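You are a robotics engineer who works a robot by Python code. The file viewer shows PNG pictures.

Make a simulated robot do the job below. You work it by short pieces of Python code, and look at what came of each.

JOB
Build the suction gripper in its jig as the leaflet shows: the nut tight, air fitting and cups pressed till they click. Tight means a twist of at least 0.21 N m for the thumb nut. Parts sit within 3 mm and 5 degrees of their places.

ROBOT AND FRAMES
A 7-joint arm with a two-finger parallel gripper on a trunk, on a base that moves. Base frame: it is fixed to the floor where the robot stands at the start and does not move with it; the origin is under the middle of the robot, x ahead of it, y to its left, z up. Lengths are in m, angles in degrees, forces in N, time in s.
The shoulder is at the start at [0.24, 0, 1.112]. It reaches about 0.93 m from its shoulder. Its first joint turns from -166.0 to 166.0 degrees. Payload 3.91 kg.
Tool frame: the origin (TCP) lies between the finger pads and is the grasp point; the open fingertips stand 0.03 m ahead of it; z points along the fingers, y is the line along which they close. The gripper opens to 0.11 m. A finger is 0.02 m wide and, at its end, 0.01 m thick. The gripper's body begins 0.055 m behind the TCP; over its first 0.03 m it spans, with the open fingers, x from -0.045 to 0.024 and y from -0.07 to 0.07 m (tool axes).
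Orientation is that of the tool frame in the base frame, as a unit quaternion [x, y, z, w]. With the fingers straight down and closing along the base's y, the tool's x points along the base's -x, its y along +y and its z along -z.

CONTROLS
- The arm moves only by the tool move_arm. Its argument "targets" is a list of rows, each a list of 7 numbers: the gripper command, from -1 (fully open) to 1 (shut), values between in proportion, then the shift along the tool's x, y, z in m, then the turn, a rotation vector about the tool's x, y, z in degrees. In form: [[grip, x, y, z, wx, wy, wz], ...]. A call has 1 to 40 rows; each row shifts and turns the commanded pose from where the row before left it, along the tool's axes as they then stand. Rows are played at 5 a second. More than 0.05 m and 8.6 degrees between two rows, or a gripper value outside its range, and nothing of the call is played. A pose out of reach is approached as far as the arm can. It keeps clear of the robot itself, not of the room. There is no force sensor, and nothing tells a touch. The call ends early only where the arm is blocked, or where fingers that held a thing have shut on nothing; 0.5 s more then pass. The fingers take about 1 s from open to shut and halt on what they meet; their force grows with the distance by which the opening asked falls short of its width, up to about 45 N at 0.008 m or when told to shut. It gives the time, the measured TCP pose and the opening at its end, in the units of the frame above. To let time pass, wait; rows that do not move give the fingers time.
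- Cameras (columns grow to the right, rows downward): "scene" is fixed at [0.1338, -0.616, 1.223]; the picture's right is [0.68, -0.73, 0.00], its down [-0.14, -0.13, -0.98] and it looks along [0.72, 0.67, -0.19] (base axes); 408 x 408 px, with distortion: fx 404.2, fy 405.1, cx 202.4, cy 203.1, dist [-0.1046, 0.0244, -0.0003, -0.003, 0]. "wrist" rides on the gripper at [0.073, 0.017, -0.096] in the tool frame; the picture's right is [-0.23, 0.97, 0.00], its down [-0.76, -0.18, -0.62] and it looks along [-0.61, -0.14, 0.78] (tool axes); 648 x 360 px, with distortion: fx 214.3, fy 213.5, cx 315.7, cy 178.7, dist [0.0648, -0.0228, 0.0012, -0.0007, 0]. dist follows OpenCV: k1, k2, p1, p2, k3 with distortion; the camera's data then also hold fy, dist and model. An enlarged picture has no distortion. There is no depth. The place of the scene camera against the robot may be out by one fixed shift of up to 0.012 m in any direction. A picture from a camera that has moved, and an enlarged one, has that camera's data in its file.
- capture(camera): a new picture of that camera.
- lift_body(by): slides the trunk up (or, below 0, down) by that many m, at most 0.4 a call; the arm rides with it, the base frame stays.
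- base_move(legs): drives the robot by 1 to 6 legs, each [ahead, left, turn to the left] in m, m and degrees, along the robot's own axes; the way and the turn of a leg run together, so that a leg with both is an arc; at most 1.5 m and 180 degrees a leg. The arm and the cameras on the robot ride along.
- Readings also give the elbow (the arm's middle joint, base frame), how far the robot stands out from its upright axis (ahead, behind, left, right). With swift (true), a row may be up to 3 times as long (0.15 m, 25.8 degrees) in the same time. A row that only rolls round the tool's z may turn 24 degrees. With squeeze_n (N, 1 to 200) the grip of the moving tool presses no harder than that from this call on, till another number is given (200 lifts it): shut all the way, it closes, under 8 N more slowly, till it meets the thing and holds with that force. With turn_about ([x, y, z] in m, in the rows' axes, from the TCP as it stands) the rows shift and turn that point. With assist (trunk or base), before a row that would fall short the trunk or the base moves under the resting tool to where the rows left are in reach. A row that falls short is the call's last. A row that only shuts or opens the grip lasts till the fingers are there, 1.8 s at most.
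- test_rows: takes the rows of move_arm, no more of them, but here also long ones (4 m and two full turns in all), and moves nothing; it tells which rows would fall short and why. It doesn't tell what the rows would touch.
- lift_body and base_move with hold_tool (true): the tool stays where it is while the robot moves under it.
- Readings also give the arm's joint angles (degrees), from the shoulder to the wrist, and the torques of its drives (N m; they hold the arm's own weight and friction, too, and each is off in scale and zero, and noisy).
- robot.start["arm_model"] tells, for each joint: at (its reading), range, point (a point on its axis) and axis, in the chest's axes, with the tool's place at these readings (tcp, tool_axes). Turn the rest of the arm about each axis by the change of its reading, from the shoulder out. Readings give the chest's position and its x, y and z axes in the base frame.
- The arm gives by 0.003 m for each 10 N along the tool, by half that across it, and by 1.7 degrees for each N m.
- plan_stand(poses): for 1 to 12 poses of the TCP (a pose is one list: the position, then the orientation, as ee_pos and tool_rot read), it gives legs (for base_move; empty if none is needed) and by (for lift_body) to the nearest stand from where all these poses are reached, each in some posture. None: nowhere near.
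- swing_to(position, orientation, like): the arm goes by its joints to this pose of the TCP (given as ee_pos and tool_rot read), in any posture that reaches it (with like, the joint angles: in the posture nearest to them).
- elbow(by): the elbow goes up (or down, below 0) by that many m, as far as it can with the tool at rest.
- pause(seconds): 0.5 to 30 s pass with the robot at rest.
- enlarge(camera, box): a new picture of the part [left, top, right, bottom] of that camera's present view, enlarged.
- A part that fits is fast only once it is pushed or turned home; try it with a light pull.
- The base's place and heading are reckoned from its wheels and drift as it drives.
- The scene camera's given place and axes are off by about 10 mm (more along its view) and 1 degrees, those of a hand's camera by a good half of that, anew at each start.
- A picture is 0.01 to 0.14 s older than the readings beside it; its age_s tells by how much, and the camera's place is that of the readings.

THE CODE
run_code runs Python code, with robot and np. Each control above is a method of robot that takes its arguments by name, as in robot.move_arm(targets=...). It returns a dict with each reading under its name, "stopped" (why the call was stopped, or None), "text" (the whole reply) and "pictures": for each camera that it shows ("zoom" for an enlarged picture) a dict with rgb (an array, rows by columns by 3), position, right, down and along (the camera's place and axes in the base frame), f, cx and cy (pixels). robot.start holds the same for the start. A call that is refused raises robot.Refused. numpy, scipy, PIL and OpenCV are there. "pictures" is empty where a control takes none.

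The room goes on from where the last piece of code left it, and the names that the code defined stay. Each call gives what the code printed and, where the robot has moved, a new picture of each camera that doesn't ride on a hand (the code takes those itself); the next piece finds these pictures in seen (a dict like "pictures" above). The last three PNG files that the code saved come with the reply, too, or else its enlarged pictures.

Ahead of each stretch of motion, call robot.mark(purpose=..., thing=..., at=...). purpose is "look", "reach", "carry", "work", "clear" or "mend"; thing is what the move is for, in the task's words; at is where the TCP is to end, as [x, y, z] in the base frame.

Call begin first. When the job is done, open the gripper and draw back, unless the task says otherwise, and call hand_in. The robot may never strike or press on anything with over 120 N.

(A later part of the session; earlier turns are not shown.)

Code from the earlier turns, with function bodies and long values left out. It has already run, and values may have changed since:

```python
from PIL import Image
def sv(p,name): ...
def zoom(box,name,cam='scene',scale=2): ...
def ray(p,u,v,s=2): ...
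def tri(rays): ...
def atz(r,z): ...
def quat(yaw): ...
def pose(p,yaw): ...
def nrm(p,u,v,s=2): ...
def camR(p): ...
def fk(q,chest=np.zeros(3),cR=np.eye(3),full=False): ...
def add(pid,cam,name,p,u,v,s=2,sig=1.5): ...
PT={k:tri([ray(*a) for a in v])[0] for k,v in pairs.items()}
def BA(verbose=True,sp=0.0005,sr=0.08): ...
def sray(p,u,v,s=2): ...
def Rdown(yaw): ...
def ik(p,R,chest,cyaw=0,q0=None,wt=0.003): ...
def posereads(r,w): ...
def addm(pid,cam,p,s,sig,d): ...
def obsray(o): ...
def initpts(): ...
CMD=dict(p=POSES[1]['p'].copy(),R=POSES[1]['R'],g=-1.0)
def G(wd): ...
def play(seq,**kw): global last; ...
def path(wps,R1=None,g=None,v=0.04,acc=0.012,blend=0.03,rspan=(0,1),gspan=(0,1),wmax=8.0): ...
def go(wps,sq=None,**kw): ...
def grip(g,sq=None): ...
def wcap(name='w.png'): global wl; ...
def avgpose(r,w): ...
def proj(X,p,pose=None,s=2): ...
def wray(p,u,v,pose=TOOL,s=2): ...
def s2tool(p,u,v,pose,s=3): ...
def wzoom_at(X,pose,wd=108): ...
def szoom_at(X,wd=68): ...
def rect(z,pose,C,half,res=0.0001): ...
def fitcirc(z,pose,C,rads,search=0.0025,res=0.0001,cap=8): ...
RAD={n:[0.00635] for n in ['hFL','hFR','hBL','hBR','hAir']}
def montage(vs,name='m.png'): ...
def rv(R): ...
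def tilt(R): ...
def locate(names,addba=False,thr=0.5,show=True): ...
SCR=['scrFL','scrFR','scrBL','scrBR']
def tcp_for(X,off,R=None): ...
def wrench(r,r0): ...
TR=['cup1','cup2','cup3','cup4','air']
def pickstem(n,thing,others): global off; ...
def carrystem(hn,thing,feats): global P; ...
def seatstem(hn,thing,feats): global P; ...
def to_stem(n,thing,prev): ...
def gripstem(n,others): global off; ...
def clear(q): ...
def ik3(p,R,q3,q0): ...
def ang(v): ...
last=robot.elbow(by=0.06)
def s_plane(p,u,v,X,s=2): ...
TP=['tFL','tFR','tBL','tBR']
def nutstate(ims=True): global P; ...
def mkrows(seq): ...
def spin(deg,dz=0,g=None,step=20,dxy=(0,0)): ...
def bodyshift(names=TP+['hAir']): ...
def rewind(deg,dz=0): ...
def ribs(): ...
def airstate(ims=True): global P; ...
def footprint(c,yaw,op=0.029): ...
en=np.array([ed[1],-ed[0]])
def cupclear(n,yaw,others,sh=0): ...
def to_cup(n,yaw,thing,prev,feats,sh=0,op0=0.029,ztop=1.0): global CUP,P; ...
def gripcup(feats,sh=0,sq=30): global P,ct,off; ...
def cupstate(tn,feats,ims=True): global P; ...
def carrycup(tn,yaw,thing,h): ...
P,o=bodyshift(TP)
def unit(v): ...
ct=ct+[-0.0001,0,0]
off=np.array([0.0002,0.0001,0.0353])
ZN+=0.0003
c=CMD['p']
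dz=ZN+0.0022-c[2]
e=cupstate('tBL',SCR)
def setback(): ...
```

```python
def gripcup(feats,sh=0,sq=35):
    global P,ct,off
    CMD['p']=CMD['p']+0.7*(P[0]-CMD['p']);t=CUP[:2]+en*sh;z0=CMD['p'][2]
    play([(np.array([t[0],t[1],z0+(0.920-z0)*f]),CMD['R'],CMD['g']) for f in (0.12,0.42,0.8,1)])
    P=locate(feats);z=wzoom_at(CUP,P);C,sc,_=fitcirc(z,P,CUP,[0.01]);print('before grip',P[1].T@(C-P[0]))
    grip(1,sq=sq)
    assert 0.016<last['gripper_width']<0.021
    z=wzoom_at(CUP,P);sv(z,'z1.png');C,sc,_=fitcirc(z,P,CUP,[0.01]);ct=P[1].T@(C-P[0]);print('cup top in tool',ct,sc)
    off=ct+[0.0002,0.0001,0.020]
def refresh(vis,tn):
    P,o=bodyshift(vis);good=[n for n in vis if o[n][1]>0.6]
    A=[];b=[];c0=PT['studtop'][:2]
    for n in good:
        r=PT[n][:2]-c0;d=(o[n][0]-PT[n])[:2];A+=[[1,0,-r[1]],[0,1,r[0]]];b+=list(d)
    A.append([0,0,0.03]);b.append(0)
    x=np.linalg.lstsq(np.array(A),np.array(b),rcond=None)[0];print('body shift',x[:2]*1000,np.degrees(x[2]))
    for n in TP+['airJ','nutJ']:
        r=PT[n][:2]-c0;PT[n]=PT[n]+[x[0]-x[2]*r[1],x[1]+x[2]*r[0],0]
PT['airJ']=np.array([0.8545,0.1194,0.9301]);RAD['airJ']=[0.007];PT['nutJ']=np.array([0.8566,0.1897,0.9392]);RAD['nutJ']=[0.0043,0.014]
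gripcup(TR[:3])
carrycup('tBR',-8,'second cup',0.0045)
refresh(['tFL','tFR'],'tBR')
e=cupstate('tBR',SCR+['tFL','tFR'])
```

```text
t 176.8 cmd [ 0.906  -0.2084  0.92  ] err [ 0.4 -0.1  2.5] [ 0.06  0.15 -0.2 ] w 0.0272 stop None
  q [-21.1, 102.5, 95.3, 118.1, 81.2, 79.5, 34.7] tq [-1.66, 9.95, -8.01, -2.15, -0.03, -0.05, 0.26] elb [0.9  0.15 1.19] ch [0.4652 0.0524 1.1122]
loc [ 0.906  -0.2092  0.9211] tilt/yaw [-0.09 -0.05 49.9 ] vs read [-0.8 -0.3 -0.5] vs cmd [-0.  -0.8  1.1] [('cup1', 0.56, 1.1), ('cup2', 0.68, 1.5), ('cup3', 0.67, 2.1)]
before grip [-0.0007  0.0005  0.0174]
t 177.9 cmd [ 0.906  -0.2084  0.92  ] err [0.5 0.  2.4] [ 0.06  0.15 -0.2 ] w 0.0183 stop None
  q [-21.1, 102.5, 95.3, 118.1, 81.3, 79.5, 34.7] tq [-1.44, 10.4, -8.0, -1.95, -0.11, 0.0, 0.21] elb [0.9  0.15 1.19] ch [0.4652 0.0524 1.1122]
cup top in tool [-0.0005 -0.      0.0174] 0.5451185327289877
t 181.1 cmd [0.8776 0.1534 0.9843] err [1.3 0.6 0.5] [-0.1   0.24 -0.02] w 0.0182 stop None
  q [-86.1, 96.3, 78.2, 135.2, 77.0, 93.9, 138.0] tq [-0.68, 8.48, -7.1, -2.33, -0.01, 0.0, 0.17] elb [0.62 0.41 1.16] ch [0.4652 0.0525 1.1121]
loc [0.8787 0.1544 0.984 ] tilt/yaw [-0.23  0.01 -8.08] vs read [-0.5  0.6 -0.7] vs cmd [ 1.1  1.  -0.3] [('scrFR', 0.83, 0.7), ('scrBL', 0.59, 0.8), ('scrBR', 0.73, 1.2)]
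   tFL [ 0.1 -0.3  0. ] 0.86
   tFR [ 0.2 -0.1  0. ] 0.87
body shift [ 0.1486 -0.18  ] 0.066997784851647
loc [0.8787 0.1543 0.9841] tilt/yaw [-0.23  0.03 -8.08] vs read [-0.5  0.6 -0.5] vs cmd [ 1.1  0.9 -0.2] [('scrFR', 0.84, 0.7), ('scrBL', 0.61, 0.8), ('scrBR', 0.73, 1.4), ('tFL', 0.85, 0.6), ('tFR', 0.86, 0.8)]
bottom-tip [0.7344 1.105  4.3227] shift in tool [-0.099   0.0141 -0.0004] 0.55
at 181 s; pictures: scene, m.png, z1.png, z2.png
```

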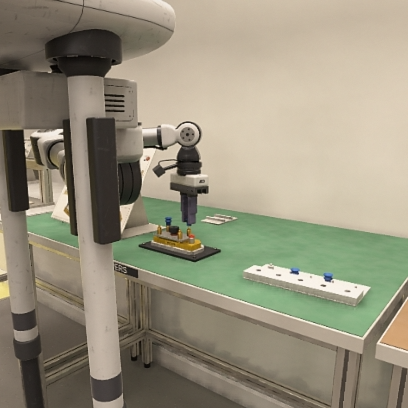

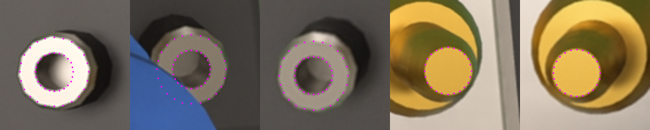

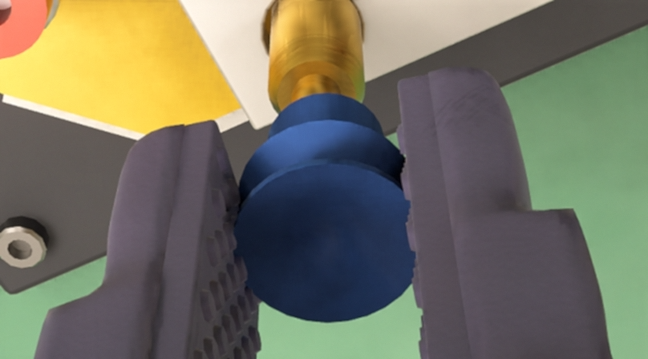

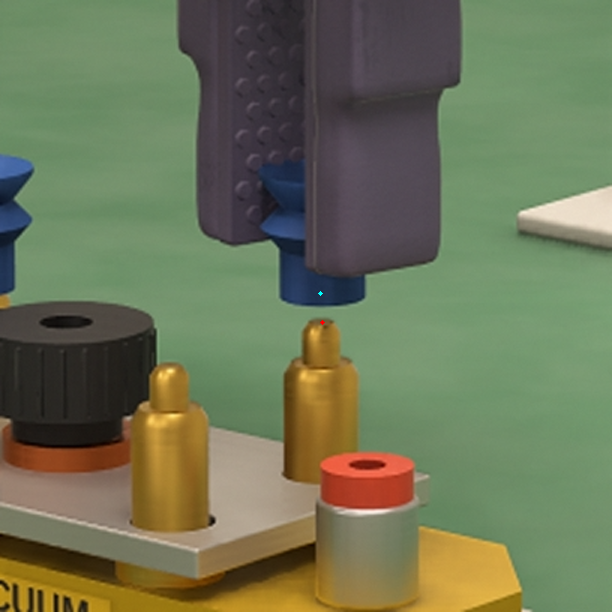

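```python
def fitcup(tn,feats,thing):
    global e,ZN
    c=CMD['p']-[e[0]*0.75,e[1]*0.75,0];dz=e[2]-0.0008
    play([(c-[0,0,dz*f],CMD['R'],1) for f in (0.4,0.8,1)])
    e=cupstate(tn,feats,False);assert np.linalg.norm(e[:2])<0.0016
    c=CMD['p']-[e[0]*0.8,e[1]*0.8,0];dz=e[2]+0.0032
    play([(c-[0,0,dz*f],CMD['R'],1) for f in (0.1,0.35,0.7,1)])
    e=cupstate(tn,feats,True)
    H=P[0]+P[1]@ct;C,sc,_=fitcirc(wzoom_at(H,P),P,H,[0.01])
    assert e[2]<-0.002 and np.linalg.norm(C-H)<0.0006
    robot.mark(purpose='work',thing=thing,at=[float(v) for v in P[0]-[0,0,0.0067+e[2]]])
    c=CMD['p'];ZN=c[2]-(0.0067+e[2]);dz=c[2]-ZN+0.0067
    play([(c-[0,0,dz*f],CMD['R'],1) for f in (0.2,0.46,0.72,0.92,1)],squeeze_n=40)
    e=cupstate(tn,feats,True)
def pullcup(tn):
    global e
    import shutil;shutil.copy('z2.png','z3.png')
    c=CMD['p'];dz=ZN+0.0022-c[2]
    play([(c+[0,0,dz*f],CMD['R'],1) for f in (0.35,0.7,0.9,1)])
    e=cupstate(tn,SCR)
    Image.fromarray(np.hstack([np.array(Image.open('z3.png')),np.array(Image.open('z2.png'))])).save('z2.png')
fitcup('tBR',SCR+['tFL','tFR'],'second cup')
assert e[2]<-0.0058
pullcup('tBR')
```

```text
t 182.1 cmd [0.877  0.1526 0.9807] err [0.2 1.  0.2] [-0.1   0.24 -0.02] w 0.0182 stop None
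  q [-86.1, 96.1, 78.8, 135.5, 77.6, 93.6, 137.8] tq [-1.33, 8.45, -7.12, -1.92, -0.03, 0.05, 0.21] elb [0.62 0.41 1.16] ch [0.4652 0.0524 1.1121]
loc [0.8779 0.1534 0.9798] tilt/yaw [-0.23  0.02 -8.07] vs read [ 0.2 -0.3 -0.8] vs cmd [ 0.9  0.8 -0.9] [('scrFR', 0.84, 0.5), ('scrBL', 0.6, 1.0), ('scrBR', 0.74, 1.4), ('tFL', 0.84, 0.5), ('tFR', 0.85, 0.8)]
bottom-tip [-0.023   0.1398  0.0525] shift in tool [-0.099   0.014  -0.0004] 0.52
t 183.1 cmd [0.877  0.1525 0.9775] err [1.7 0.3 1.4] [0.24 0.1  0.09] w 0.0182 stop None
  q [-85.9, 96.1, 79.0, 135.6, 77.9, 93.5, 137.5] tq [-0.09, 7.74, -5.68, -2.22, 0.03, -0.71, 0.21] elb [0.62 0.41 1.16] ch [0.4638 0.053  1.1109]
loc [0.8778 0.1527 0.9786] tilt/yaw [-0.16  0.2  -8.06] vs read [-0.4 -0.7  0.2] vs cmd [0.7 0.2 1.1] [('scrFR', 0.84, 0.8), ('scrBL', 0.61, 1.1), ('scrBR', 0.73, 1.1), ('tFL', 0.85, 0.7), ('tFR', 0.87, 0.8)]
bottom-tip [-0.1189 -0.4372 -1.1573] shift in tool [-0.099   0.014  -0.0003] 0.54
Traceback (most recent call last):
  File "code71", line 23, in <module>
    fitcup('tBR',SCR+['tFL','tFR'],'second cup')
    ~~~~~~^^^^^^^^^^^^^^^^^^^^^^^^^^^^^^^^^^^^^^
  File "code71", line 11, in fitcup
    assert e[2]<-0.002 and np.linalg.norm(C-H)<0.0006
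           ^^^^^^^^^^^^^^^^^^^^^^^^^^^^^^^^^^^^^^^^^^
AssertionError
at 183 s; pictures: scene, m.png, z1.png, z2.png
```

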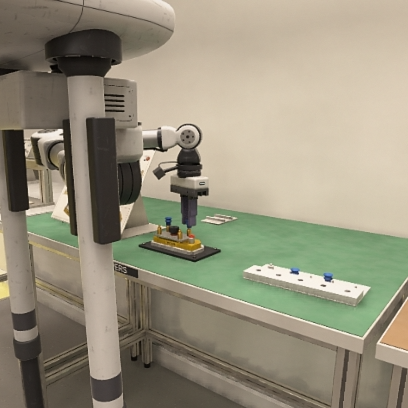

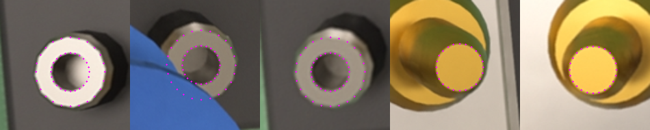

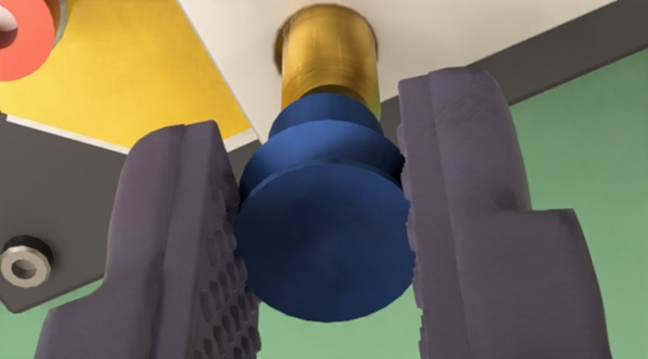

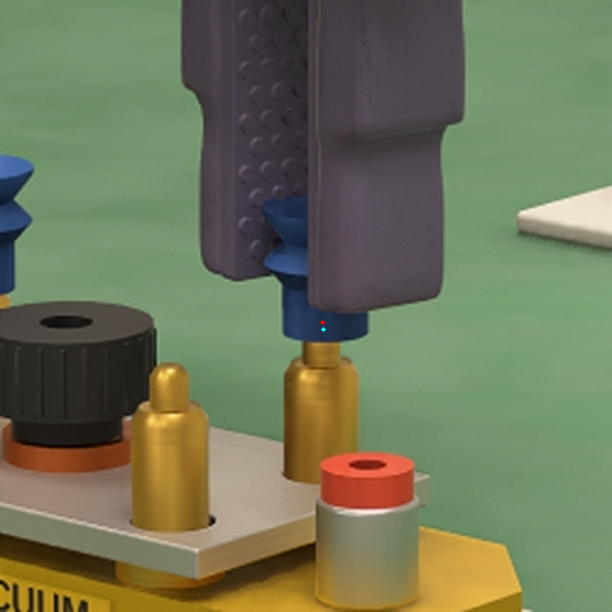

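```python
def force(ref):
    J=wrench(last,None)[:6,:3];dt=(np.array(last['joint torques'])-np.array(ref))[:6];W=1/np.array([.3,.35,.3,.35,.08,.08])
    return np.linalg.lstsq(J*W[:,None],dt*W,rcond=None)[0]
REF=[-1.3,8.45,-7.1,-1.9,-0.06,0.05,0.21];print(force(REF))
c=CMD['p']
play([(c+np.array([-0.0006,0.0008,0])*f,CMD['R'],1) for f in (0.6,1)])
e=cupstate('tBR',SCR+['tFL','tFR']);print(force(REF))
```

```text
[ 2.8472 -2.447  -5.7568]
t 184.0 cmd [0.8764 0.1533 0.9775] err [0.3 1.1 0.1] [ 0.01  0.11 -0.02] w 0.0182 stop None
  q [-86.3, 95.9, 79.1, 135.8, 77.9, 93.4, 137.8] tq [-0.53, 8.1, -7.05, -2.21, -0.01, 0.03, 0.15] elb [0.62 0.41 1.16] ch [0.4641 0.0529 1.1108]
loc [0.8771 0.1537 0.9775] tilt/yaw [-0.16 -0.   -8.09] vs read [-0.  -0.3 -0.1] vs cmd [0.7 0.4 0. ] [('scrFR', 0.84, 0.5), ('scrBL', 0.66, 0.9), ('scrBR', 0.73, 1.2), ('tFL', 0.84, 0.8), ('tFR', 0.87, 0.7)]
bottom-tip [-0.7394  0.4174 -2.2567] shift in tool [-0.099   0.0141 -0.0003] 0.54
[ 0.4539 -0.2343 -0.4974]
at 184 s; pictures: scene, m.png, z1.png, z2.png
```

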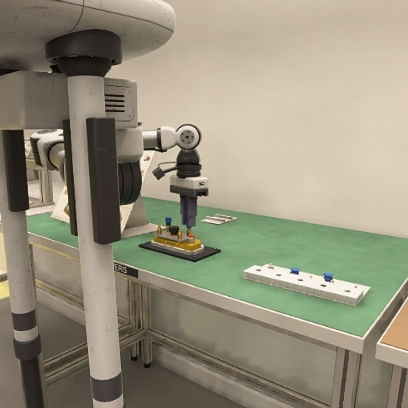

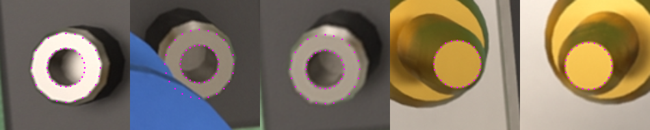

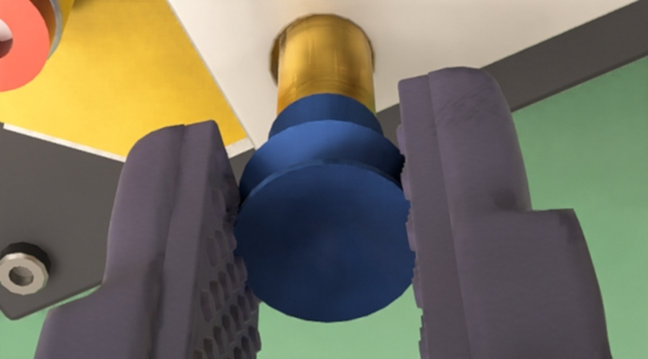

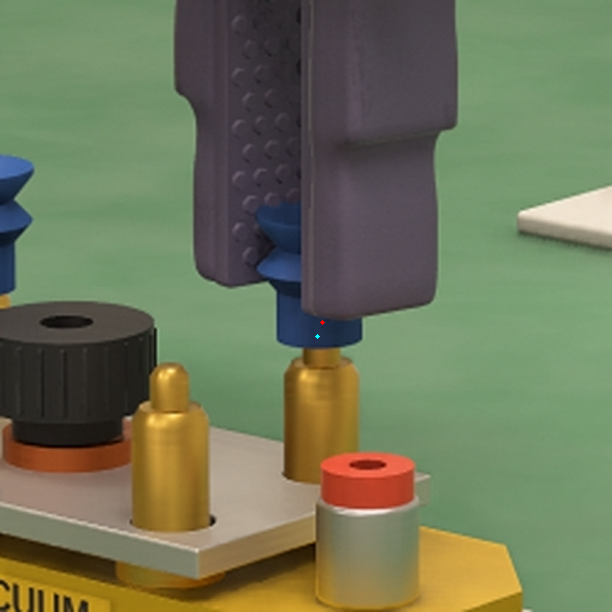

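```python
def presscup(tn,feats,thing,dxy=(0,0)):
    global e,ZN
    robot.mark(purpose='work',thing=thing,at=[float(v) for v in P[0]-[0,0,0.0067+e[2]]])
    c=CMD['p']+[dxy[0],dxy[1],0];ZN=c[2]-(0.0067+e[2]);dz=c[2]-ZN+0.0065
    play([(c-[0,0,dz*f],CMD['R'],1) for f in (0.15,0.4,0.68,0.9,1)],squeeze_n=40)
    e=cupstate(tn,feats,True);print('F',force(REF))
presscup('tBR',SCR+['tFL','tFR'],'second cup',(0.0001,-0.0001))
assert e[2]<-0.0058
ZN+=0.0005
pullcup('tBR');print(force(REF))
```

```text
t 185.1 cmd [0.8765 0.1532 0.9665] err [ 1.3 -0.3  7.2] [0.12 0.11 0.09] w 0.0182 stop None
  q [-85.9, 95.7, 79.9, 135.8, 78.8, 93.1, 137.5] tq [-0.97, 5.85, -1.85, -0.58, 0.04, -0.7, 0.26] elb [0.62 0.41 1.15] ch [0.4636 0.053  1.1127]
loc [0.8775 0.1534 0.9737] tilt/yaw [-0.05  0.17 -8.06] vs read [-0.2  0.7 -0.3] vs cmd [1.  0.2 7.1] [('scrFR', 0.85, 0.3), ('scrBL', 0.69, 1.9), ('scrBR', 0.74, 1.2), ('tFL', 0.85, 0.9), ('tFR', 0.86, 0.4)]
bottom-tip [-0.2787  0.2312 -6.0871] shift in tool [-0.099   0.014  -0.0001] 0.53
F [  2.5267  -2.2012 -18.8817]
t 186.2 cmd [0.8765 0.1532 0.9757] err [ 1.4 -0.2 -1.7] [ 0.01  0.11 -0.02] w 0.0182 stop None
  q [-86.2, 95.7, 79.6, 135.9, 78.5, 93.2, 137.7] tq [-1.83, 8.63, -8.77, -2.68, -0.17, 0.01, 0.29] elb [0.62 0.41 1.15] ch [0.464  0.0534 1.1114]
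loc [0.8776 0.1533 0.9737] tilt/yaw [-0.11  0.03 -8.09] vs read [-0.1  0.1  0.2] vs cmd [ 1.1  0.2 -2.1] [('scrFR', 0.85, 0.8), ('scrBL', 0.67, 0.9), ('scrBR', 0.74, 0.9)]
bottom-tip [-0.2032  0.1017 -6.1078] shift in tool [-0.099   0.0141 -0.0002] 0.53
[-0.2021 -0.149   5.4133]
at 186 s; pictures: scene, m.png, z1.png, z2.png
```

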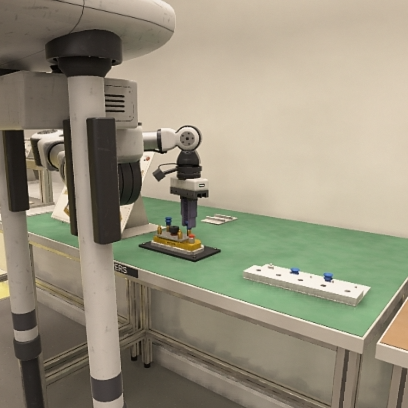

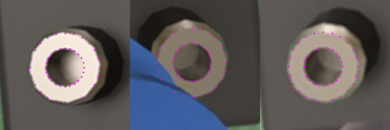

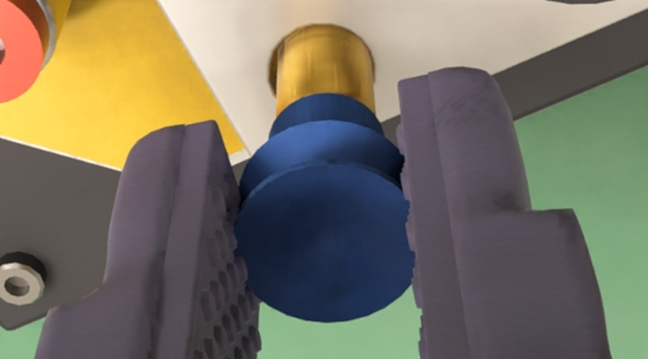

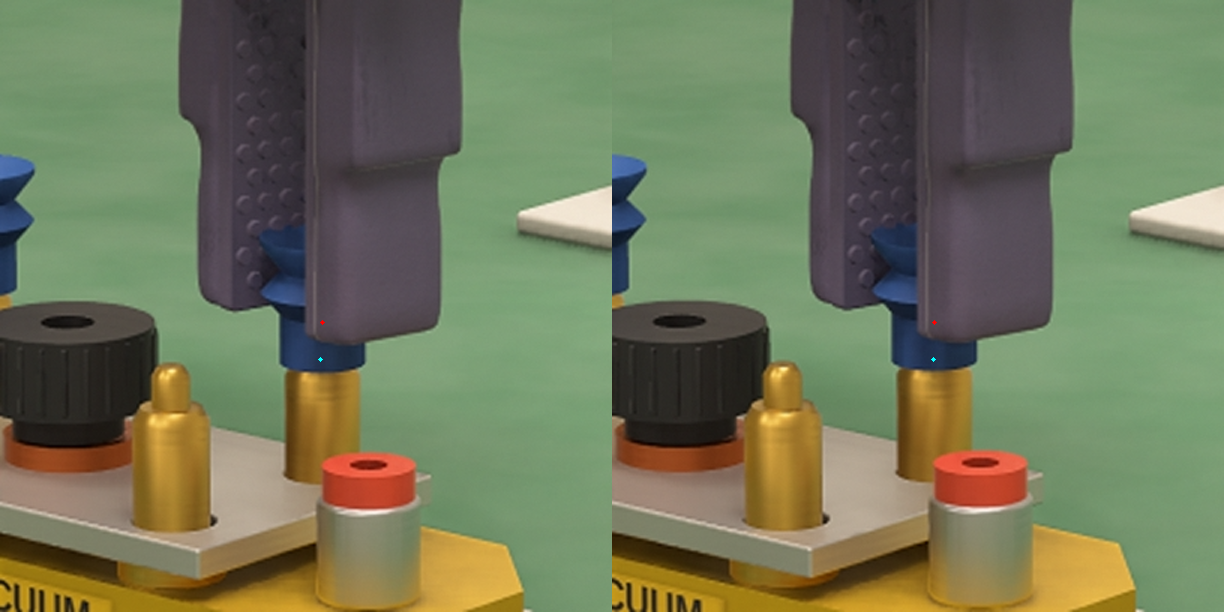

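```python
c=CMD['p'];play([(c-[0,0,d],CMD['R'],1) for d in (0.001,0.0018)])
to_cup('cup3',5,'third cup','second cup',['cup1','cup3'],op0=0.028,ztop=1.014)
assert np.linalg.norm((P[0]-CUP)[:2])<0.0035
gripcup(['cup1','cup3'])
carrycup('tFL',-6,'third cup',0.0055)
RAD['kBL']=RAD['kBR']=[0.01]
refresh(['tFR'],'tFL')
e=cupstate('tFL',SCR+['tFR'])
```

```text
t 186.7 cmd [0.8765 0.1532 0.9739] err [ 1.8 -0.4 -0.1] [ 0.12  0.11 -0.02] w 0.0182 stop None
  q [-86.1, 95.7, 79.7, 135.8, 78.6, 93.1, 137.6] tq [-1.82, 7.88, -7.39, -1.76, 0.02, 0.08, 0.32] elb [0.62 0.41 1.15] ch [0.4637 0.0534 1.1117]
t 187.5 cmd [0.8765 0.1532 0.9739] err [ 1.8 -0.4 -0. ] [ 0.12  0.11 -0.02] w 0.0283 stop None
  q [-86.1, 95.7, 79.7, 135.8, 78.6, 93.1, 137.6] tq [-1.18, 8.02, -7.02, -2.26, -0.11, 0.08, 0.24] elb [0.62 0.41 1.15] ch [0.4637 0.0533 1.1117]
t 190.9 cmd [ 0.9048 -0.243   0.938 ] err [ 0.2 -0.8  1.4] [ 0.    0.   -0.19] w 0.0283 stop None
  q [-15.3, 105.4, 95.3, 113.5, 77.7, 79.3, 79.1] tq [-0.62, 10.33, -7.72, -2.78, -0.04, 0.0, 0.2] elb [0.91 0.11 1.2 ] ch [0.4637 0.0533 1.1119]
loc [ 0.905  -0.2443  0.9386] tilt/yaw [-0.06  0.05  4.86] vs read [-0.2 -0.  -0.1] vs cmd [ 0.2 -1.3  0.6] [('cup1', 0.77, 0.6), ('cup3', 0.71, 0.6)]
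cup moved [-0.2  0.   0. ] 0.6776447384336406 hand-cup [ 0.4041 -1.3253 34.8091]
t 192.1 cmd [ 0.9046 -0.243   0.92  ] err [-1.1  0.2  1.2] [ 0.    0.   -0.19] w 0.0283 stop None
  q [-15.1, 104.1, 97.2, 114.1, 79.7, 77.9, 78.5] tq [-1.07, 10.77, -8.22, -1.97, -0.06, 0.05, 0.18] elb [0.91 0.11 1.2 ] ch [0.4637 0.0533 1.1119]
loc [ 0.9039 -0.243   0.9201] tilt/yaw [-0.05  0.03  4.82] vs read [-0.  -0.2 -0.2] vs cmd [-0.7 -0.   0.1] [('cup1', 0.77, 1.0), ('cup3', 0.73, 1.1)]
before grip [-0.0008 -0.0001  0.0163]
t 193.5 cmd [ 0.9046 -0.243   0.92  ] err [-1.2  0.2  1.1] [ 0.    0.   -0.19] w 0.0181 stop None
  q [-15.1, 104.1, 97.3, 114.1, 79.7, 77.9, 78.4] tq [-1.15, 10.9, -8.23, -1.84, -0.12, 0.07, 0.19] elb [0.91 0.11 1.2 ] ch [0.4637 0.0533 1.1119]
cup top in tool [-0.0012 -0.0001  0.0163] 0.531431623164189
t 197.2 cmd [0.8347 0.2262 0.9842] err [1.  1.4 0.2] [0.02 0.34 0.04] w 0.0181 stop None
  q [-100.5, 92.2, 76.3, 136.4, 78.3, 98.1, 149.2] tq [-1.74, 8.46, -7.16, -1.65, -0.1, 0.01, 0.21] elb [0.53 0.42 1.13] ch [0.4651 0.0541 1.1118]
loc [0.8361 0.2277 0.984 ] tilt/yaw [-0.33  0.05 -6.01] vs read [-0.  -0.4 -0. ] vs cmd [ 1.4  1.5 -0.2] [('scrFL', 0.8, 0.1), ('scrFR', 0.77, 0.5), ('scrBL', 0.74, 0.9), ('scrBR', 0.64, 0.9)]
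   tFR [ 0.4 -0.4  0. ] 0.63
body shift [ 0.4 -0.4] 6.212020862233431e-18
loc [0.8362 0.2277 0.984 ] tilt/yaw [-0.34  0.05 -6.  ] vs read [ 0.  -0.4  0. ] vs cmd [ 1.4  1.5 -0.1] [('scrFL', 0.8, 0.2), ('scrFR', 0.77, 0.6), ('scrBL', 0.74, 0.8), ('scrBR', 0.62, 0.9), ('tFR', 0.63, 0.3)]
bottom-tip [0.8353 1.8928 5.3528] shift in tool [0. 0. 0.] 0.49
at 197 s; pictures: scene, m.png, z1.png, z2.png
```

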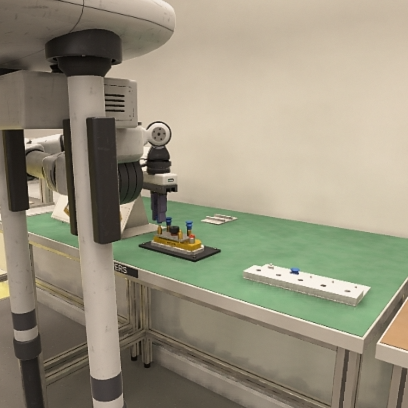

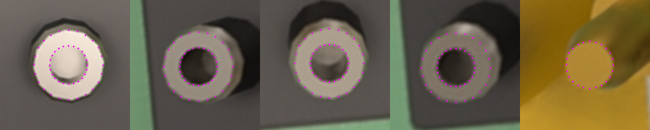

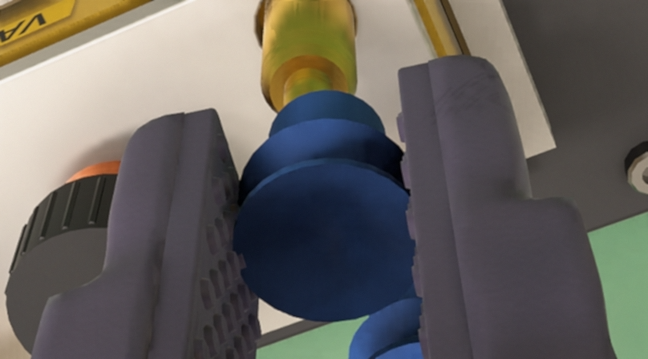

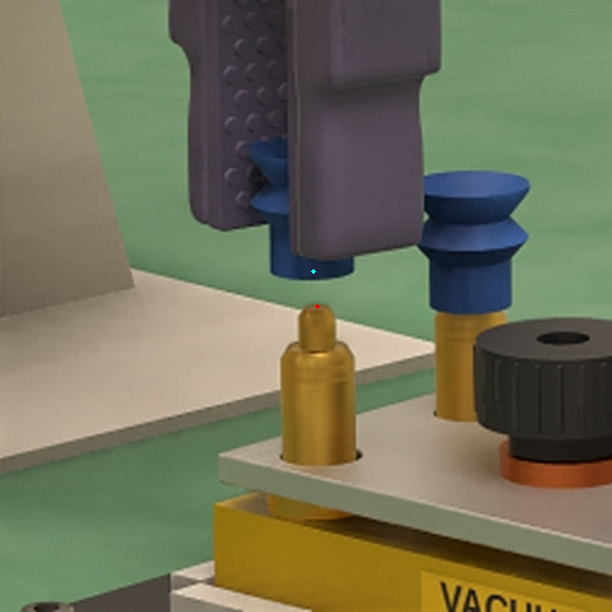

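```python
def startcup(tn,feats):
    global e,REF
    REF=np.array(last['joint torques'])
    c=CMD['p']-[e[0]*0.8,e[1]*0.75,0];dz=e[2]-0.0012
    play([(c-[0,0,dz*f],CMD['R'],1) for f in (0.4,0.8,1)]);REF=(REF+np.array(last['joint torques']))/2
    e=cupstate(tn,feats,False);assert np.linalg.norm(e[:2])<0.0016
    c=CMD['p']-[e[0]*0.8+0.0001,e[1]*0.8-0.0002,0];dz=e[2]+0.0034
    play([(c-[0,0,dz*f],CMD['R'],1) for f in (0.1,0.35,0.7,1)])
    e=cupstate(tn,feats,True);print('F',force(REF))
startcup('tFL',SCR+['tFR'])
```

```text
t 198.0 cmd [0.834  0.2248 0.98  ] err [ 1.3  1.6 -0. ] [0.02 0.34 0.04] w 0.0181 stop None
  q [-100.6, 91.9, 77.0, 136.8, 79.0, 97.7, 149.0] tq [-1.68, 8.1, -6.81, -1.5, -0.03, 0.03, 0.27] elb [0.53 0.41 1.13] ch [0.465  0.0541 1.1117]
loc [0.8353 0.2263 0.9791] tilt/yaw [-0.34  0.04 -5.96] vs read [-0.2 -0.1 -0.8] vs cmd [ 1.2  1.5 -0.9] [('scrFL', 0.78, 0.2), ('scrFR', 0.75, 0.5), ('scrBL', 0.72, 0.9), ('scrBR', 0.63, 1.2), ('tFR', 0.6, 0.3)]
bottom-tip [-0.0353  0.5317  0.4157] shift in tool [0. 0. 0.] 0.53
t 199.3 cmd [0.834  0.2246 0.9762] err [0.  1.5 0.6] [0.02 0.34 0.04] w 0.0181 stop None
  q [-100.7, 91.6, 77.7, 137.0, 79.7, 97.4, 149.0] tq [-1.04, 7.95, -6.6, -2.01, 0.02, 0.01, 0.22] elb [0.53 0.41 1.13] ch [0.465  0.0541 1.1118]
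loc [0.8352 0.2261 0.975 ] tilt/yaw [-0.3   0.05 -5.96] vs read [ 0.1  0.  -0.5] vs cmd [ 1.2  1.5 -1.2] [('scrFL', 0.79, 0.3), ('scrFR', 0.76, 0.3), ('scrBL', 0.75, 0.9), ('scrBR', 0.65, 0.9), ('tFR', 0.56, 0.4)]
bottom-tip [-0.0871  0.3003 -3.7076] shift in tool [0. 0. 0.] 0.54
F [ 0.5551  0.1274 -1.5124]
at 199 s; pictures: scene, m.png, z1.png, z2.png
```

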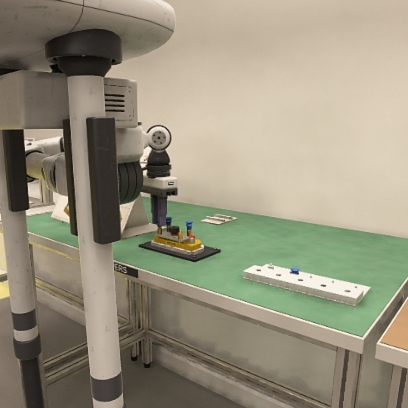

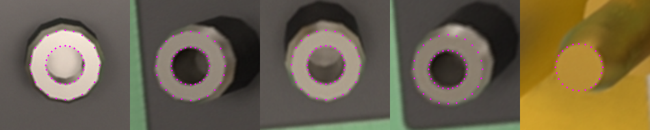

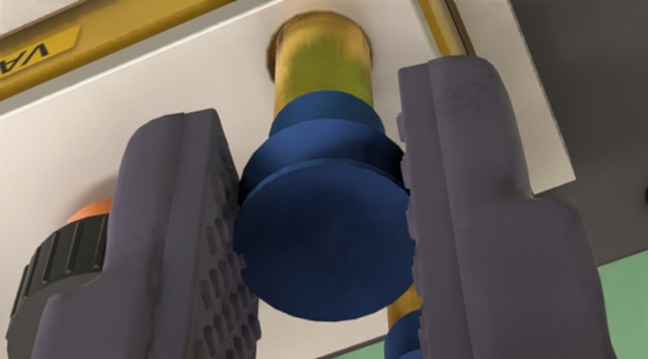

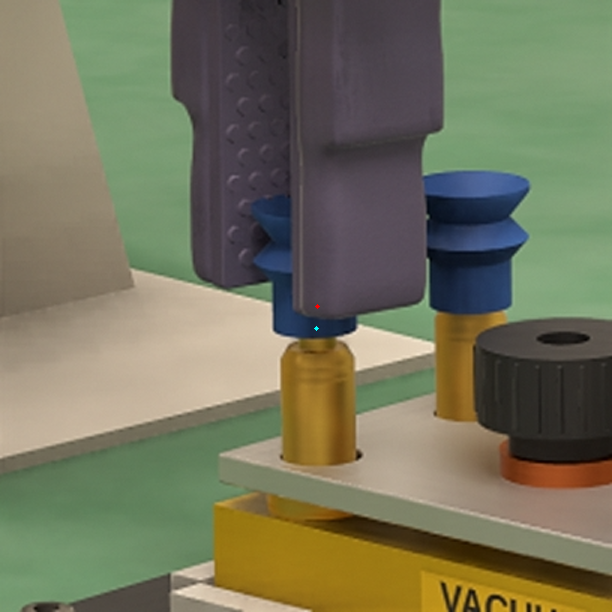

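```python
presscup('tFL',SCR+['tFR'],'third cup',(0.0,-0.0001))
assert e[2]<-0.0058
pullcup('tFL');print(force(REF))
```

```text
t 200.3 cmd [0.834  0.2245 0.9667] err [1.  0.9 4.6] [-0.25 -0.33  0.04] w 0.0181 stop None
  q [-101.0, 91.1, 78.1, 137.3, 80.4, 96.9, 149.1] tq [-1.94, 6.24, -2.13, -0.6, 0.1, 0.23, 0.23] elb [0.53 0.41 1.13] ch [0.4627 0.0531 1.1117]
loc [0.8349 0.2259 0.9717] tilt/yaw [ 0.26 -0.2  -5.95] vs read [-0.1  0.   0.2] vs cmd [1.  1.4 5. ] [('scrFL', 0.8, 0.3), ('scrFR', 0.76, 0.6), ('scrBL', 0.76, 0.5), ('scrBR', 0.64, 1.6), ('tFR', 0.53, 1.1)]
bottom-tip [ 0.0015 -0.0582 -6.9536] shift in tool [0. 0. 0.] 0.55
F [ -0.258    1.0183 -16.5366]
t 201.3 cmd [0.834  0.2245 0.9754] err [ 1.3  0.9 -3.6] [-0.23  0.01  0.16] w 0.0182 stop None
  q [-101.0, 91.2, 77.9, 137.3, 80.0, 97.1, 149.1] tq [-0.98, 9.45, -8.29, -2.53, -0.14, 0.16, 0.2] elb [0.53 0.41 1.13] ch [0.4635 0.0536 1.1113]
loc [0.8352 0.2258 0.9724] tilt/yaw [ 0.01 -0.19 -5.95] vs read [ 0.3  0.1 -0.2] vs cmd [ 1.2  1.4 -3. ] [('scrFL', 0.81, 0.1), ('scrFR', 0.76, 0.4), ('scrBL', 0.74, 0.6), ('scrBR', 0.65, 1.0)]
bottom-tip [ 0.1124 -0.1086 -6.3075] shift in tool [0. 0. 0.] 0.55
[-0.4292  0.0844  5.3964]
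at 201 s; pictures: scene, m.png, z1.png, z2.png
```

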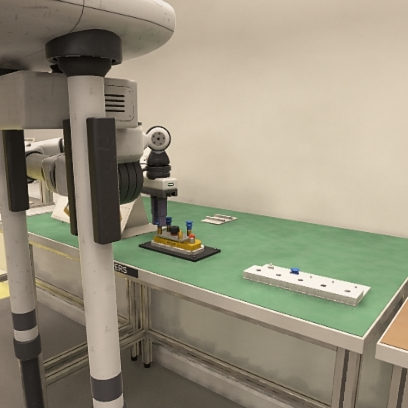

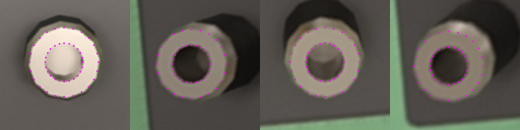

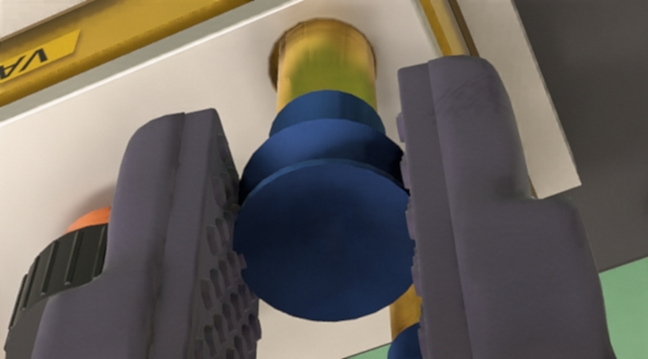

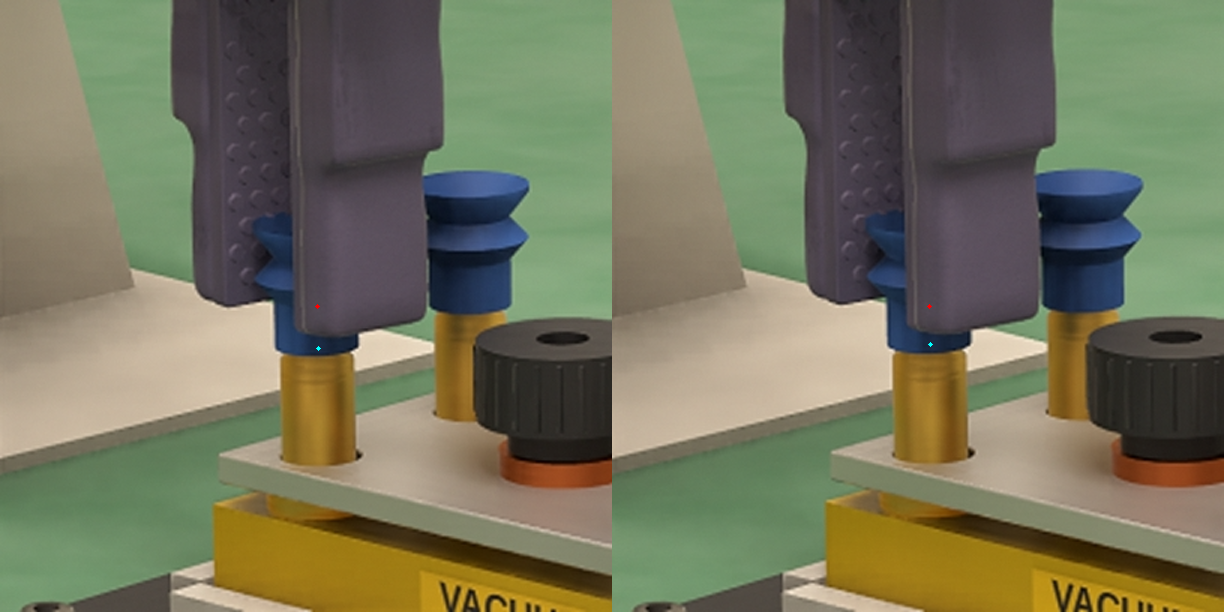

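```python
c=CMD['p'];play([(c-[0,0,d],CMD['R'],1) for d in (0.0012,0.0021)])
CMD['p']=CMD['p']+[0.0006,0.0006,-0.0004]
to_cup('cup1',7,'fourth cup','third cup',['cup1'],sh=0.0025,op0=0.028,ztop=1.014)
```

```text
t 201.8 cmd [0.834  0.2245 0.9733] err [ 0.7  0.6 -1.9] [-0.23  0.01  0.16] w 0.0182 stop None
  q [-101.0, 91.2, 78.0, 137.4, 80.2, 97.1, 149.0] tq [-1.64, 7.9, -7.05, -1.93, -0.04, -0.18, 0.24] elb [0.53 0.41 1.13] ch [0.4634 0.0536 1.1116]
t 202.6 cmd [0.8346 0.2251 0.9729] err [0.  1.3 0.9] [-0.23  0.01  0.16] w 0.0284 stop None
  q [-101.0, 91.3, 77.8, 137.4, 80.1, 97.1, 149.0] tq [-1.16, 8.05, -6.51, -1.93, -0.07, -0.01, 0.22] elb [0.53 0.41 1.13] ch [0.4634 0.0535 1.1116]
t 206.0 cmd [ 0.8852 -0.1741  0.938 ] err [-1.4  1.2  1.4] [-0.01  0.11 -0.  ] w 0.0284 stop None
  q [-27.5, 106.5, 93.2, 125.5, 78.1, 77.9, 77.1] tq [-1.41, 8.92, -7.76, -2.33, -0.04, -0.02, 0.29] elb [0.89 0.18 1.21] ch [0.4633 0.0535 1.1115]
loc [ 0.8836 -0.1731  0.9387] tilt/yaw [-0.1  -0.06  6.93] vs read [ 0.2 -0.6  0.1] vs cmd [-1.6  1.   0.7] [('cup1', 0.68, 0.3)]
cup moved [0. 0. 0.] 0.6669067722401345 hand-cup [ 0.9264  1.3251 34.9356]
at 206 s; pictures: scene, m.png, z1.png, z2.png
```

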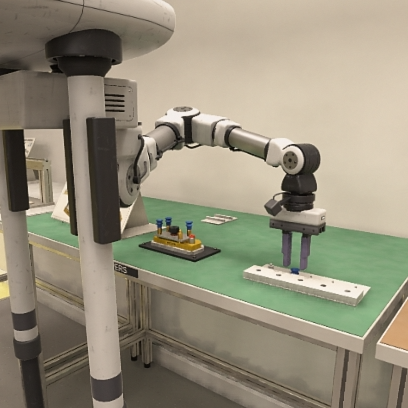

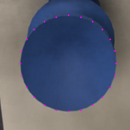

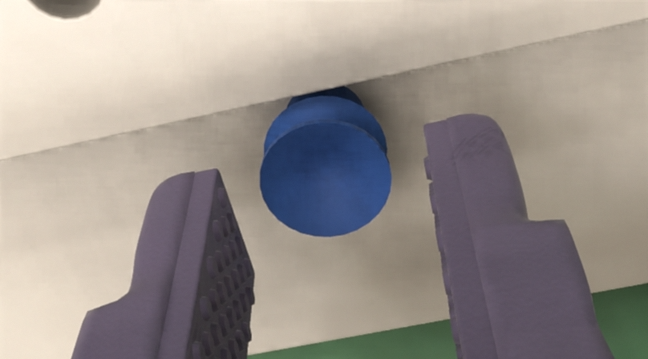

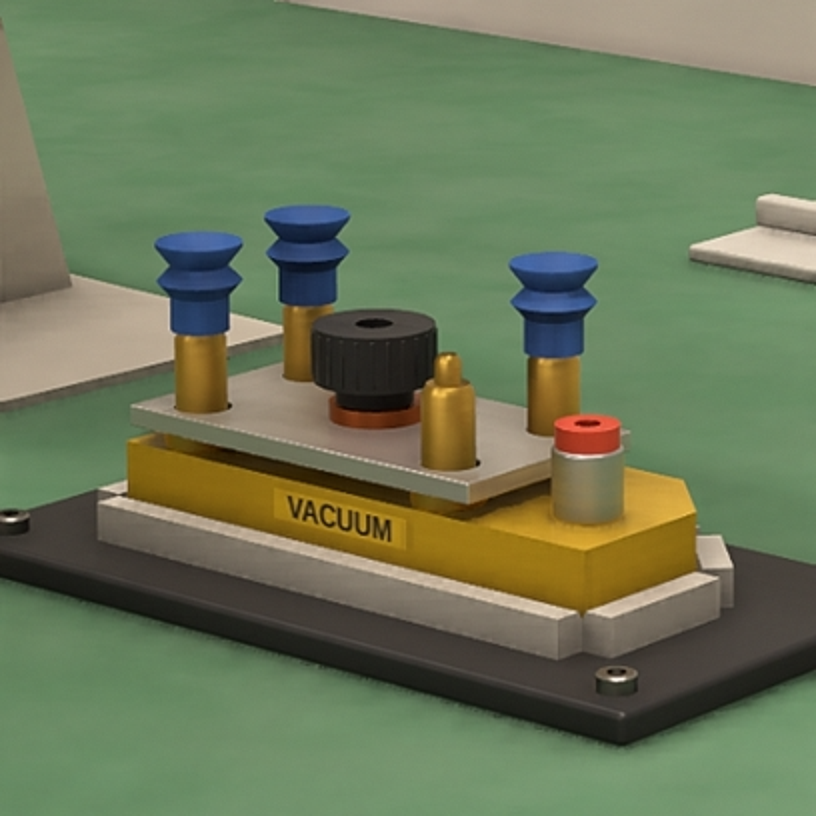

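```python
gripcup(['cup1'],sh=0.0025)
carrycup('tFR',20,'fourth cup',0.019)
P,o=bodyshift(['tFR'])
if o['tFR'][1]>0.5: PT['tFR']=o['tFR'][0]
e=cupstate('tFR',SCR)
```

```text
t 207.3 cmd [ 0.8852 -0.1741  0.92  ] err [0.8 0.2 1.4] [-0.12  0.11 -0.23] w 0.0284 stop None
  q [-26.7, 105.2, 95.6, 125.1, 80.5, 76.7, 76.8] tq [-1.07, 9.59, -7.59, -1.67, -0.03, 0.01, 0.15] elb [0.89 0.18 1.2 ] ch [0.4633 0.0535 1.1115]
loc [ 0.8859 -0.1746  0.9208] tilt/yaw [-0.06 -0.11  6.85] vs read [-0.1 -0.7 -0. ] vs cmd [ 0.7 -0.5  0.8] [('cup1', 0.67, 0.3)]
before grip [0.0031 0.0007 0.017 ]
t 208.3 cmd [ 0.8852 -0.1741  0.92  ] err [0.8 0.1 1.2] [-0.12  0.11 -0.23] w 0.0183 stop None
  q [-26.7, 105.2, 95.6, 125.1, 80.5, 76.7, 76.8] tq [-1.22, 9.46, -7.48, -2.12, -0.11, 0.1, 0.21] elb [0.89 0.18 1.2 ] ch [0.4633 0.0535 1.1115]
cup top in tool [ 0.0026 -0.      0.017 ] 0.5399478824904278
t 211.3 cmd [0.8453 0.1509 0.9984] err [ 0.9 -1.  -0. ] [-0.23 -0.04 -0.3 ] w 0.0183 stop None
  q [-90.5, 98.1, 74.7, 140.1, 73.0, 93.1, 109.1] tq [-1.57, 8.0, -6.93, -2.54, -0.13, 0.05, 0.17] elb [0.59 0.41 1.17] ch [0.4633 0.0535 1.1115]
loc [0.8464 0.1497 0.9973] tilt/yaw [ 0.08 -0.26 19.74] vs read [-0.4 -0.7 -0.6] vs cmd [ 1.1 -1.3 -1.2] [('scrFL', 0.82, 0.1), ('scrFR', 0.76, 0.6), ('scrBL', 0.66, 0.8), ('scrBR', 0.66, 1.3)]
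   tFR [-0.1 -0.3  0. ] 0.49
loc [0.8464 0.1497 0.9973] tilt/yaw [ 0.08 -0.26 19.74] vs read [-0.4 -0.7 -0.6] vs cmd [ 1.1 -1.3 -1.2] [('scrFL', 0.81, 0.1), ('scrFR', 0.77, 0.6), ('scrBL', 0.66, 0.8), ('scrBR', 0.67, 1.3)]
bottom-tip [ 1.143  -1.4206 17.8459] shift in tool [0. 0. 0.] 0.51
at 211 s; pictures: scene, m.png, z1.png, z2.png
```

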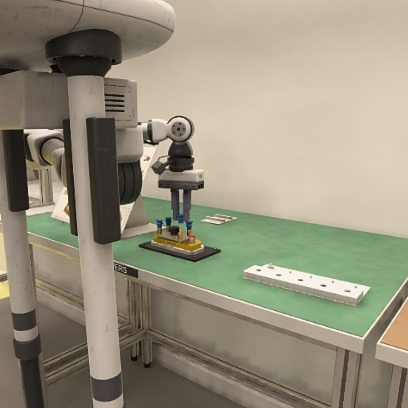

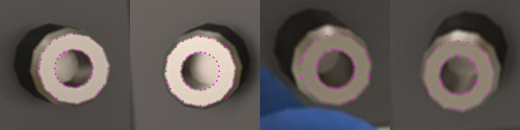

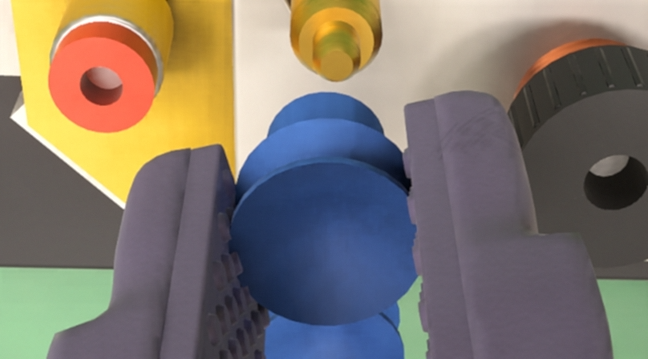

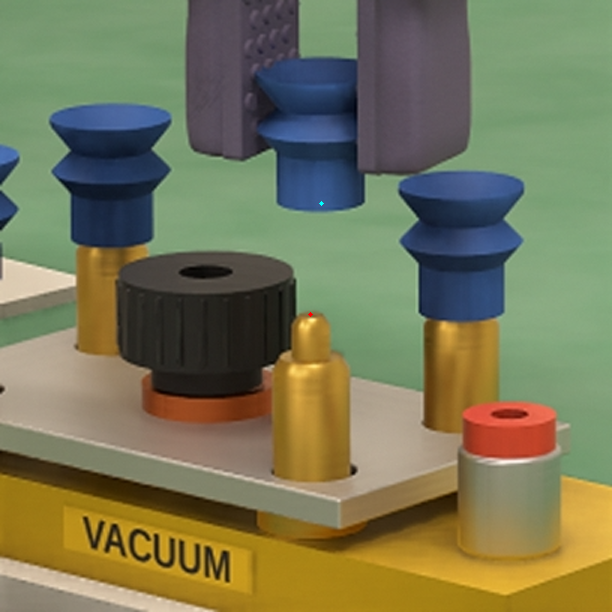

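```python
PT['tFR']=o['tFR'][0]+[0.0001,0,0];e=P[0]+P[1]@off-PT['tFR']
REF=np.array(last['joint torques'])
go([CMD['p']-[e[0]*0.7,e[1]*0.8,e[2]-0.0014]],acc=0.005);REF=(REF+np.array(last['joint torques']))/2
e=cupstate('tFR',SCR,True);assert np.linalg.norm(e[:2])<0.0016
c=CMD['p']-[e[0]*0.9,e[1]*0.9,0];dz=e[2]+0.0034
play([(c-[0,0,dz*f],CMD['R'],1) for f in (0.1,0.35,0.7,1)])
e=cupstate('tFR',SCR,True);print('F',force(REF))
```

```text
t 212.4 cmd [0.8445 0.1518 0.982 ] err [-0.3 -0.9  0.9] [-0.23 -0.04 -0.3 ] w 0.0183 stop None
  q [-90.8, 97.1, 77.3, 140.9, 75.6, 92.2, 109.2] tq [-1.5, 7.53, -6.32, -2.18, -0.01, -0.04, 0.2] elb [0.59 0.41 1.16] ch [0.4633 0.0535 1.1115]
loc [0.8456 0.1509 0.9815] tilt/yaw [ 0.06 -0.19 19.75] vs read [ 0.4  0.1 -0.7] vs cmd [ 1.1 -0.9 -0.5] [('scrFL', 0.81, 0.4), ('scrFR', 0.79, 0.4), ('scrBL', 0.65, 0.6), ('scrBR', 0.69, 1.2)]
bottom-tip [0.3076 0.2209 2.0641] shift in tool [0. 0. 0.] 0.52
t 213.4 cmd [0.8443 0.1516 0.9765] err [ 1.4 -0.5 -0. ] [-0.34 -0.06 -0.3 ] w 0.0183 stop None
  q [-90.8, 96.7, 78.3, 141.1, 76.6, 91.8, 109.2] tq [-1.33, 7.63, -6.7, -2.46, -0.03, 0.1, 0.2] elb [0.59 0.41 1.16] ch [0.4633 0.0535 1.1115]
loc [0.8458 0.1511 0.9758] tilt/yaw [ 0.07 -0.28 19.72] vs read [ 0.1  0.1 -0.4] vs cmd [ 1.5 -0.5 -0.7] [('scrFL', 0.81, 0.1), ('scrFR', 0.77, 0.3), ('scrBL', 0.68, 0.7), ('scrBR', 0.7, 1.1)]
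bottom-tip [ 0.4665  0.2984 -3.657 ] shift in tool [0. 0. 0.] 0.55
F [-0.0664  0.3156  0.1872]
at 213 s; pictures: scene, m.png, z1.png, z2.png
```

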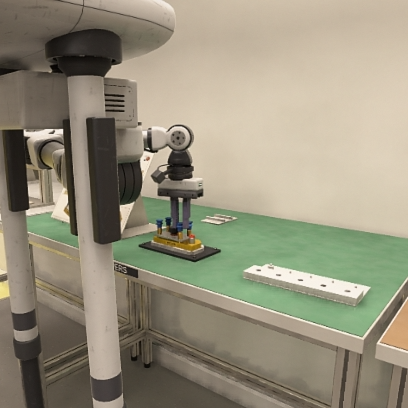

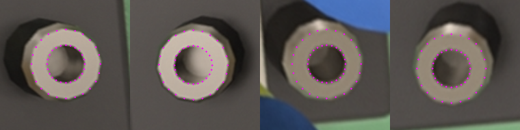

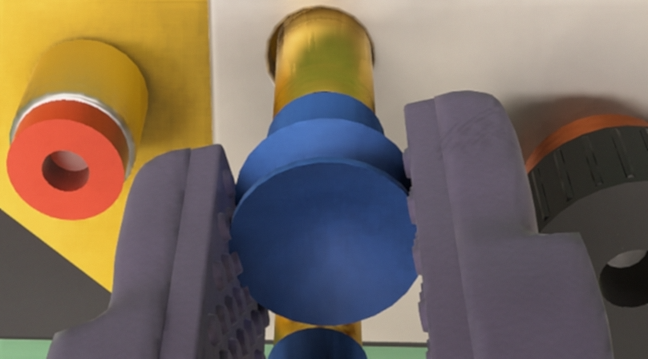

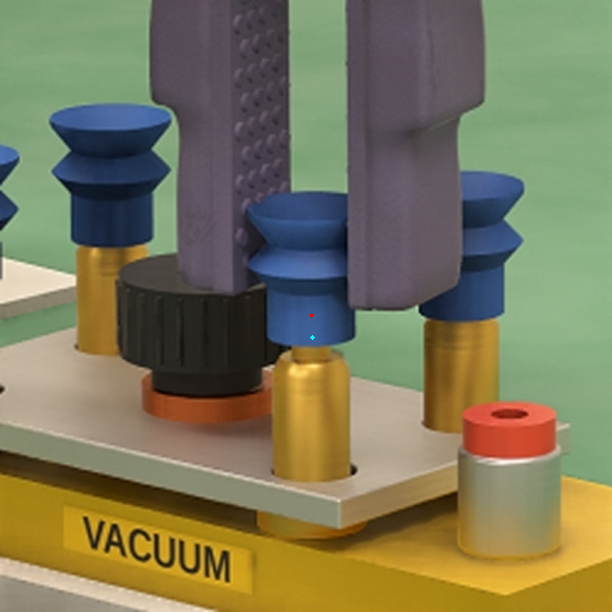

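```python
presscup('tFR',SCR,'fourth cup',(-0.0002,0.0))
assert e[2]<-0.0058
pullcup('tFR');print(force(REF))
```

```text
t 214.7 cmd [0.8441 0.1516 0.967 ] err [ 0.  -1.5  7.6] [-0.19 -0.27 -0.08] w 0.0183 stop None
  q [-90.8, 96.5, 79.0, 141.4, 77.4, 91.5, 109.0] tq [-1.25, 5.79, -0.84, -0.41, -0.03, -0.06, 0.21] elb [0.59 0.41 1.16] ch [0.4633 0.052  1.1123]
loc [0.8452 0.1507 0.9726] tilt/yaw [ 0.25 -0.15 19.77] vs read [ 0.7  0.1 -0.7] vs cmd [ 1.1 -0.9  5.6] [('scrFL', 0.83, 0.3), ('scrFR', 0.79, 0.3), ('scrBL', 0.67, 1.1), ('scrBR', 0.68, 1.2)]
bottom-tip [ 0.0187  0.0324 -6.8896] shift in tool [0. 0. 0.] 0.54
F [  0.3616  -0.3336 -21.0216]
t 215.8 cmd [0.8441 0.1516 0.9757] err [ 0.2 -1.4 -0.6] [-0.11 -0.02 -0.3 ] w 0.0183 stop None
  q [-90.8, 96.6, 78.7, 141.3, 77.0, 91.7, 109.0] tq [-0.96, 7.97, -7.74, -2.82, -0.18, 0.13, 0.27] elb [0.59 0.41 1.16] ch [0.4639 0.0533 1.1119]
loc [0.8455 0.1507 0.9731] tilt/yaw [ 0.03 -0.15 19.74] vs read [ 0.3 -0.3 -0.6] vs cmd [ 1.4 -0.9 -2.6] [('scrFL', 0.81, 0.1), ('scrFR', 0.78, 0.3), ('scrBL', 0.68, 1.1), ('scrBR', 0.67, 1.1)]
bottom-tip [ 0.1348 -0.0172 -6.3843] shift in tool [0. 0. 0.] 0.55
[-0.6018 -0.0916  4.3342]
at 216 s; pictures: scene, m.png, z1.png, z2.png
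```

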